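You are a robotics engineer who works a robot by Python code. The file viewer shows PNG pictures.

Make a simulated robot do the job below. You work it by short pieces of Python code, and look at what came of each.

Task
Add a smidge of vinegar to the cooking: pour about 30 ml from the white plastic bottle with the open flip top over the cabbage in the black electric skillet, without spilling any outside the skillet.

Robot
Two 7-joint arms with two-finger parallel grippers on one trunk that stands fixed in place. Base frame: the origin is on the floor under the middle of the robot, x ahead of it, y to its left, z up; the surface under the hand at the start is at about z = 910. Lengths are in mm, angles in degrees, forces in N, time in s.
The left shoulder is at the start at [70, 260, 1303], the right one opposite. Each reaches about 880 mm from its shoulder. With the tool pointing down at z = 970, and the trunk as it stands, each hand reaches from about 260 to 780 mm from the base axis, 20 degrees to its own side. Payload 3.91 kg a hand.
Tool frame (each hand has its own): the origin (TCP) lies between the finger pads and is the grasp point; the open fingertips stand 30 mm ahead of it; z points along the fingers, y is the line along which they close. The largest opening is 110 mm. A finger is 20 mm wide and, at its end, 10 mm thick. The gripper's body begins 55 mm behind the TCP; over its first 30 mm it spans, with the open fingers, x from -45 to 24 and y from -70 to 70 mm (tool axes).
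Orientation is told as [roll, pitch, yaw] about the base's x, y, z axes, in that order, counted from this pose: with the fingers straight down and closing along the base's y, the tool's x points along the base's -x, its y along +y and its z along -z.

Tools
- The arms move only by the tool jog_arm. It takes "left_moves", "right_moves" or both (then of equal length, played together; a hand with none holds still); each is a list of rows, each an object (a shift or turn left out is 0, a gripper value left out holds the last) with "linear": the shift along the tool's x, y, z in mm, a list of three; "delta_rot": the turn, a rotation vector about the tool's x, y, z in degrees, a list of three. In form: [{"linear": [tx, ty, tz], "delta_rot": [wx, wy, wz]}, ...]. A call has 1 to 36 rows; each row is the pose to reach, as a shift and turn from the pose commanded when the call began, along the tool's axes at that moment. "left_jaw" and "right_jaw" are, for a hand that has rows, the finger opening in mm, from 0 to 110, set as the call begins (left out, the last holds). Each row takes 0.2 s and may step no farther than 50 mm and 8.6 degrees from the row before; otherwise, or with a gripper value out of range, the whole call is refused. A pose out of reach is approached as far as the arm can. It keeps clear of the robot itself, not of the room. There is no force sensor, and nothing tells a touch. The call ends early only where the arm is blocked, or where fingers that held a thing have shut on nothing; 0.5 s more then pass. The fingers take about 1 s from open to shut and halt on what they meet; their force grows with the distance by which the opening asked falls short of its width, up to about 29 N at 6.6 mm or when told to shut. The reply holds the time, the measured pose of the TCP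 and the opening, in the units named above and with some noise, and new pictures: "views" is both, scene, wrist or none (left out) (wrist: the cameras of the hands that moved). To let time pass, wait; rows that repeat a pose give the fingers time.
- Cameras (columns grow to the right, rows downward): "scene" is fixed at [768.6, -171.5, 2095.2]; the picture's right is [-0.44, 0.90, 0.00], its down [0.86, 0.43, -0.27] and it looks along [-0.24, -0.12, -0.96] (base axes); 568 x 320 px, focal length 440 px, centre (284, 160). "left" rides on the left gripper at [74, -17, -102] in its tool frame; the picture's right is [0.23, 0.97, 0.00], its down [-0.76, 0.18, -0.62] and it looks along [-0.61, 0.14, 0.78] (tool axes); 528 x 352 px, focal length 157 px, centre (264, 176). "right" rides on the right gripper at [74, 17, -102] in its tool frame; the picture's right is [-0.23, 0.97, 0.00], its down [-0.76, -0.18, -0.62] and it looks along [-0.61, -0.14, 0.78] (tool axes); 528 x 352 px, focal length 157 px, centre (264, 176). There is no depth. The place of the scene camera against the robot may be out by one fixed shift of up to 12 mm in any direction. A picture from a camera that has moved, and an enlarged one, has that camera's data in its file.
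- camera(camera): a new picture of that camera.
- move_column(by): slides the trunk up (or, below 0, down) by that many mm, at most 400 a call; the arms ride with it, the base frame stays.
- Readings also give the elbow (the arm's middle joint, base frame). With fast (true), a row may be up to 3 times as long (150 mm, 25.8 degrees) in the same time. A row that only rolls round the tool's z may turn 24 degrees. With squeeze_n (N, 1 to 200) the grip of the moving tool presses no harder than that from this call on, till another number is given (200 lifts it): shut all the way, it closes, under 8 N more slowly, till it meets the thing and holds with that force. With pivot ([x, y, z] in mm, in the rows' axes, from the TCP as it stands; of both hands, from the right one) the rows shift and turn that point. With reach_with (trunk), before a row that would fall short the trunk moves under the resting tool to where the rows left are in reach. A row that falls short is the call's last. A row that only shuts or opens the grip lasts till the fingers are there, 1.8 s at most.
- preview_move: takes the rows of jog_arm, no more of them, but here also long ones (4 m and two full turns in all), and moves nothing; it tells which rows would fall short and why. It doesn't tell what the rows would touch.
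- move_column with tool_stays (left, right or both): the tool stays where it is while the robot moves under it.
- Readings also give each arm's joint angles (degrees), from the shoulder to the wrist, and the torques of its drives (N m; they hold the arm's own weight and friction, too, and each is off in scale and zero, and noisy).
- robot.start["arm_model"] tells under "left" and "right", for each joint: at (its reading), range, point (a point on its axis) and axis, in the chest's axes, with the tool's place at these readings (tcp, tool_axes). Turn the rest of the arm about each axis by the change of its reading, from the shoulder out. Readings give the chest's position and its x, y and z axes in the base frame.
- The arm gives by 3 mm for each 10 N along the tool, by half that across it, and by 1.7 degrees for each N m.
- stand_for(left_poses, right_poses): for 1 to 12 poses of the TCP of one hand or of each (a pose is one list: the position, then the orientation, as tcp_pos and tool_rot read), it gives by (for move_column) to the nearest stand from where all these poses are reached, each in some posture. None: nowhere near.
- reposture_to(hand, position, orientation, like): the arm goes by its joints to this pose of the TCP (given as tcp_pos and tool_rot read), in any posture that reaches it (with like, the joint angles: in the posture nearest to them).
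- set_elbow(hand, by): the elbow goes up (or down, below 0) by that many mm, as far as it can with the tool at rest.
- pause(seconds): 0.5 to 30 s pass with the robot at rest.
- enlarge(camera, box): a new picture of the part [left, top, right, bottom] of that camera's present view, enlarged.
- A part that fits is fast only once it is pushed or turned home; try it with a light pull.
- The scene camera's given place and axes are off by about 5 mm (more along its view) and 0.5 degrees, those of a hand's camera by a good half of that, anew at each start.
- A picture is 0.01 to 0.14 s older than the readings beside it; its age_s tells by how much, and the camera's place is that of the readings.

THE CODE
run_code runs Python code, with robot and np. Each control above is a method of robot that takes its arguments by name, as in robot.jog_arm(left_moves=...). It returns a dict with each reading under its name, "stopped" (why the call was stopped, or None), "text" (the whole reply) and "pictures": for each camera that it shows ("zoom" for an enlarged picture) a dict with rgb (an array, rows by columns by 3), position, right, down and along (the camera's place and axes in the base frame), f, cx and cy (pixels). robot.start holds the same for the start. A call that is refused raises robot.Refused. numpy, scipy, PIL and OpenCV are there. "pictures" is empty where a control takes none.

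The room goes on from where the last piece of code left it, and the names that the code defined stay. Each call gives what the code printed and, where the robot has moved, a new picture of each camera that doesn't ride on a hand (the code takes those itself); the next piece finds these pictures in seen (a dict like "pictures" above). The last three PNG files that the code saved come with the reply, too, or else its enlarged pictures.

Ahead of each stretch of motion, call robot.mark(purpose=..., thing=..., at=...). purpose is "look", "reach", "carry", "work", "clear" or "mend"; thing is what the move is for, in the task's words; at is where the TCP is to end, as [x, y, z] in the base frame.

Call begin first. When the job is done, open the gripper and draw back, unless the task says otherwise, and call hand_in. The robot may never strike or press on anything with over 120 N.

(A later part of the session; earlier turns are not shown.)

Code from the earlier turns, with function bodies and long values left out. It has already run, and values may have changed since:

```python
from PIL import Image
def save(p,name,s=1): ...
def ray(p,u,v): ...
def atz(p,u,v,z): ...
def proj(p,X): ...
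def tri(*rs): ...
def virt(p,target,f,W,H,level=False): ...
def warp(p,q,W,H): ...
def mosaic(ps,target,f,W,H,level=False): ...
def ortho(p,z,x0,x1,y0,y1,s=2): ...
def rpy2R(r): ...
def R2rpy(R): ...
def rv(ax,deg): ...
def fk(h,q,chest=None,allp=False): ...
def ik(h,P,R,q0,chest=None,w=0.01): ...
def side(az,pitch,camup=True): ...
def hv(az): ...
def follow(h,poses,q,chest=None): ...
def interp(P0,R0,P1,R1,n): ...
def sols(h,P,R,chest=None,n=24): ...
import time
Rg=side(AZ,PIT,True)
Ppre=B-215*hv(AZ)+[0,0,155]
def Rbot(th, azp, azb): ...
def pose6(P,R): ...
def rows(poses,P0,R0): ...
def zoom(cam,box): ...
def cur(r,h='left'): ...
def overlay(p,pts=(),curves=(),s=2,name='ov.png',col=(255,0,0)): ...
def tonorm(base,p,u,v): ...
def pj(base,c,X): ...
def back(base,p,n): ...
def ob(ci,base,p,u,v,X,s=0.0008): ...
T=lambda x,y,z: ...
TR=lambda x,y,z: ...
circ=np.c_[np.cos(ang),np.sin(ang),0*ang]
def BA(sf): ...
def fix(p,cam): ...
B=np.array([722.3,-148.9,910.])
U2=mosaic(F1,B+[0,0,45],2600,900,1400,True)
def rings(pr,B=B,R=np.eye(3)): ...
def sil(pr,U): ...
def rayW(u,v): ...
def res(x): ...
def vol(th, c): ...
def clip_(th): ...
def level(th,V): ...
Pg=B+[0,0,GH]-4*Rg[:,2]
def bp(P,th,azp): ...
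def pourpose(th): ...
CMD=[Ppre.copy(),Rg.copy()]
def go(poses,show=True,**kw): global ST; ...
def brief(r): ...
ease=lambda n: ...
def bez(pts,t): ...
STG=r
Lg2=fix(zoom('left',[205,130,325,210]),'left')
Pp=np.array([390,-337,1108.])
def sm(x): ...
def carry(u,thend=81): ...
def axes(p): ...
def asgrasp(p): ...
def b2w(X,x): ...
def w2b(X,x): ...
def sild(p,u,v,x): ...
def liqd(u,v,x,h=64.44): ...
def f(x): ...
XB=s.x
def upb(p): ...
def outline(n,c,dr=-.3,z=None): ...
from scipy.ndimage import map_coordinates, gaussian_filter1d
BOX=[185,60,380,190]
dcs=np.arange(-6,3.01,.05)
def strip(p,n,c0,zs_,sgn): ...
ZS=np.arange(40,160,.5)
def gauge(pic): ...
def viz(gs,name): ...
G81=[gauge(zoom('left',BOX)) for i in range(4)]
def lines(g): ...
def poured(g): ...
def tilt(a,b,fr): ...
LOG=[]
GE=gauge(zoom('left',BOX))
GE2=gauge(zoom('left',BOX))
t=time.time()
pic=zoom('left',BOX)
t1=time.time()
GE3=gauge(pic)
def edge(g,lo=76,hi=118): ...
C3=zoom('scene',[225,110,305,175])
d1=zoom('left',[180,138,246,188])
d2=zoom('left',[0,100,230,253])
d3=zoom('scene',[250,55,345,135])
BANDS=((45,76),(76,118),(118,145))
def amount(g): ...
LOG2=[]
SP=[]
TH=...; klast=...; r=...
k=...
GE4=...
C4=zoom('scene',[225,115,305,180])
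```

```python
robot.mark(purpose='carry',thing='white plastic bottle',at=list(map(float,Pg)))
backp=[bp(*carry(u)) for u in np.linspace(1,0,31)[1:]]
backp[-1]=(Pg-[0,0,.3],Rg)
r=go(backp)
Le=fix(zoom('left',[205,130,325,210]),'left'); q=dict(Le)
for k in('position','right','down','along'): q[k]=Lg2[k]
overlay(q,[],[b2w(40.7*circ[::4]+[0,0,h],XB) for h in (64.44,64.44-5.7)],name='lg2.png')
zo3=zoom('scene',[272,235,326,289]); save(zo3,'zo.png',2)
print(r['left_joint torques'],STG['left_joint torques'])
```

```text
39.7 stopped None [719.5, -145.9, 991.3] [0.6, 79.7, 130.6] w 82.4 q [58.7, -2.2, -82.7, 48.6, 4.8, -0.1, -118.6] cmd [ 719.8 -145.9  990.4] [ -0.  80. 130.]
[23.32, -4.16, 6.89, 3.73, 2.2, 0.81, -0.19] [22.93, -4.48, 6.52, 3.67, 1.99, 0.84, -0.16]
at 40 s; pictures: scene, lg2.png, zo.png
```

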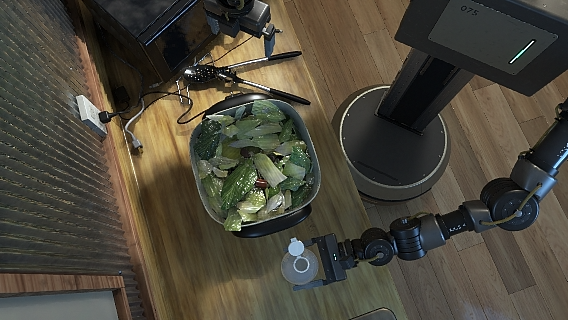

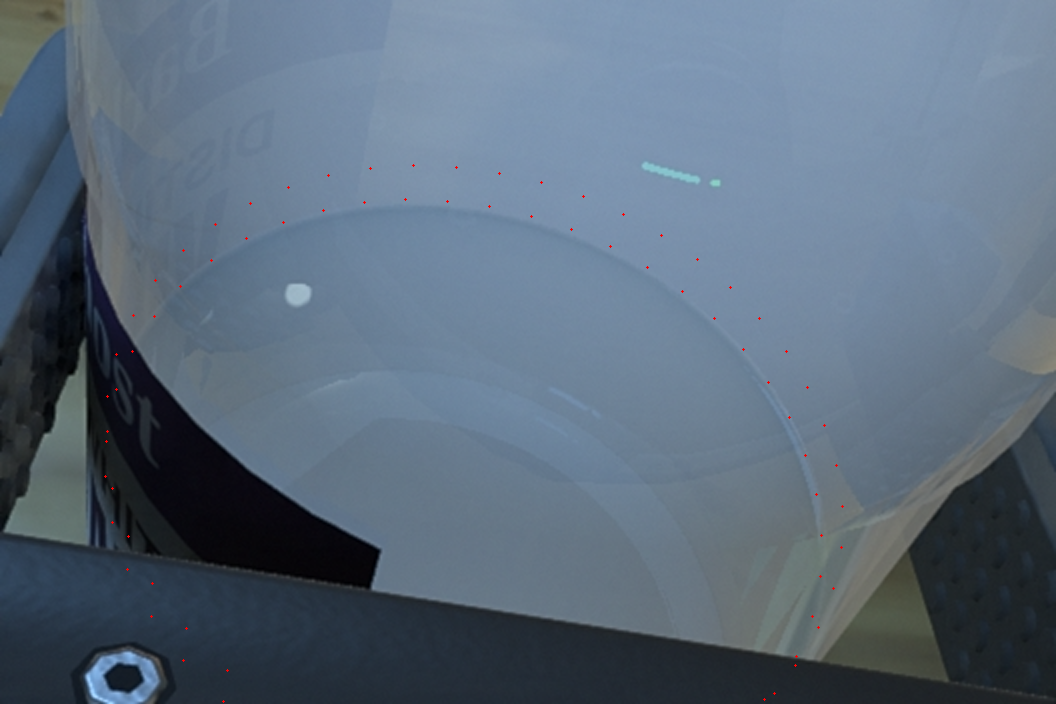

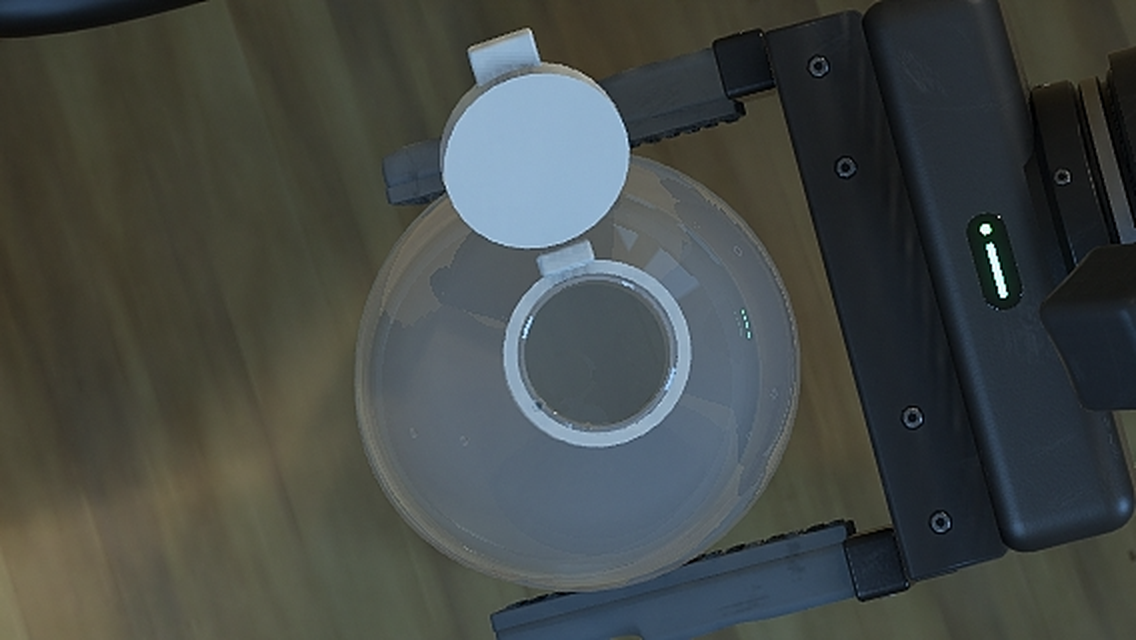

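```python
robot.mark(purpose='clear',thing='white plastic bottle',at=list(map(float,Ppre)))
r=go([tuple(CMD)],left_jaw=108)
assert r['left_width']>100
r=go([(bez([Pg,Pg-100*Rg[:,2],Ppre],t),Rg) for t in ease(9)])
Z9=[zoom('left',b) for b in ([215,20,345,170],[225,60,313,118],[215,105,303,163])]
U9=mosaic([fix(z,'left') for z in Z9],B+[0,0,45],2600,900,1400,True)
Image.fromarray(np.hstack([U2['rgb'],U9['rgb']])).resize((1350,1050),Image.LANCZOS).save('u9.png')
e1=zoom('scene',[170,80,340,245]); save(e1,'e1.png',2)
e2=zoom('scene',[255,60,375,150]); e3=zoom('scene',[270,150,400,290])
Image.fromarray(np.vstack([e2['rgb'],e3['rgb']]).astype(np.uint8)).resize((1136,1280),Image.LANCZOS).save('e2.png')
```

```text
41.0 stopped None [720.4, -146.0, 990.7] [0.9, 79.7, 130.8] w 108.8 q [58.7, -2.3, -82.7, 48.3, 4.7, 0.1, -118.6] cmd [ 719.8 -145.9  990.4] [ -0.  80. 130.]
43.3 stopped None [583.9, 17.0, 1066.3] [0.9, 79.7, 130.8] w 108.8 q [55.6, 34.3, -81.5, 109.0, 4.0, -24.1, -118.5] cmd [ 583.8   17.7 1065. ] [ -0.  80. 130.]
at 43 s; pictures: scene, u9.png, e1.png, e2.png
```

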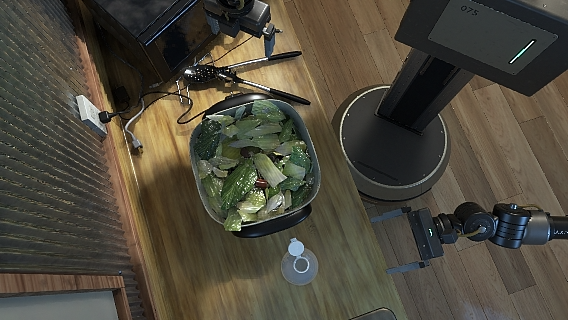

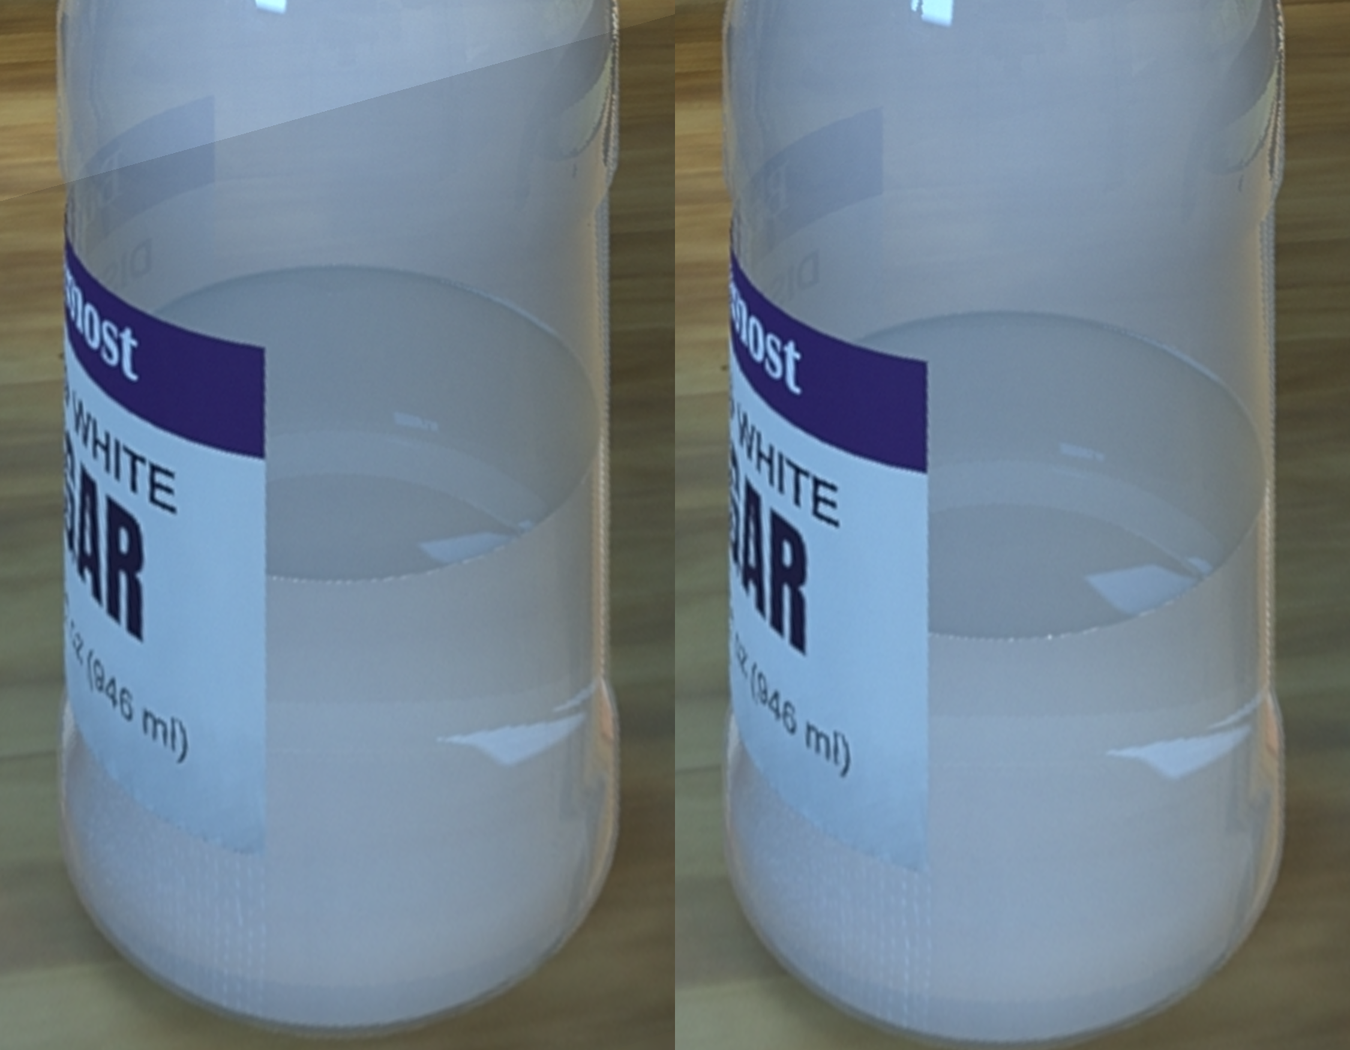

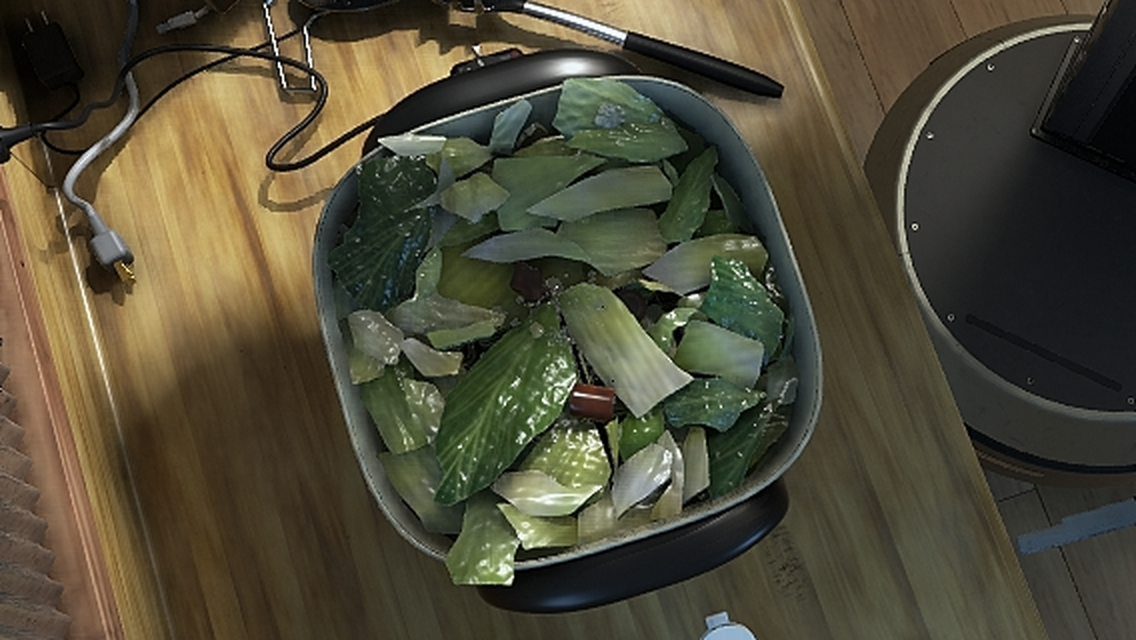

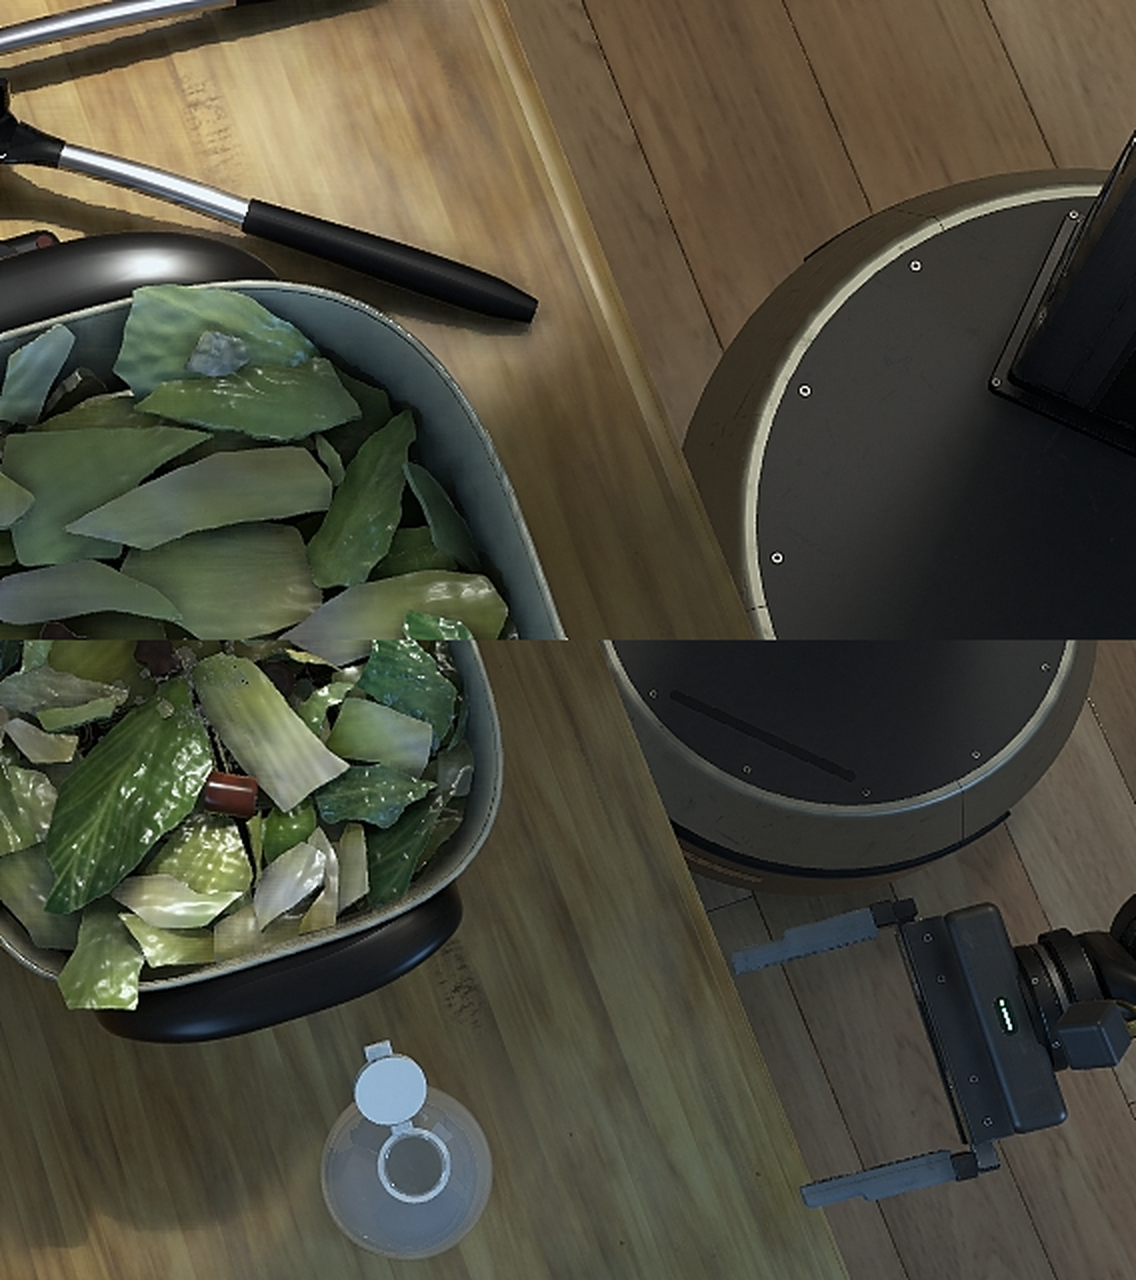

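Request:
hand_in()

```text
Handed in.
```

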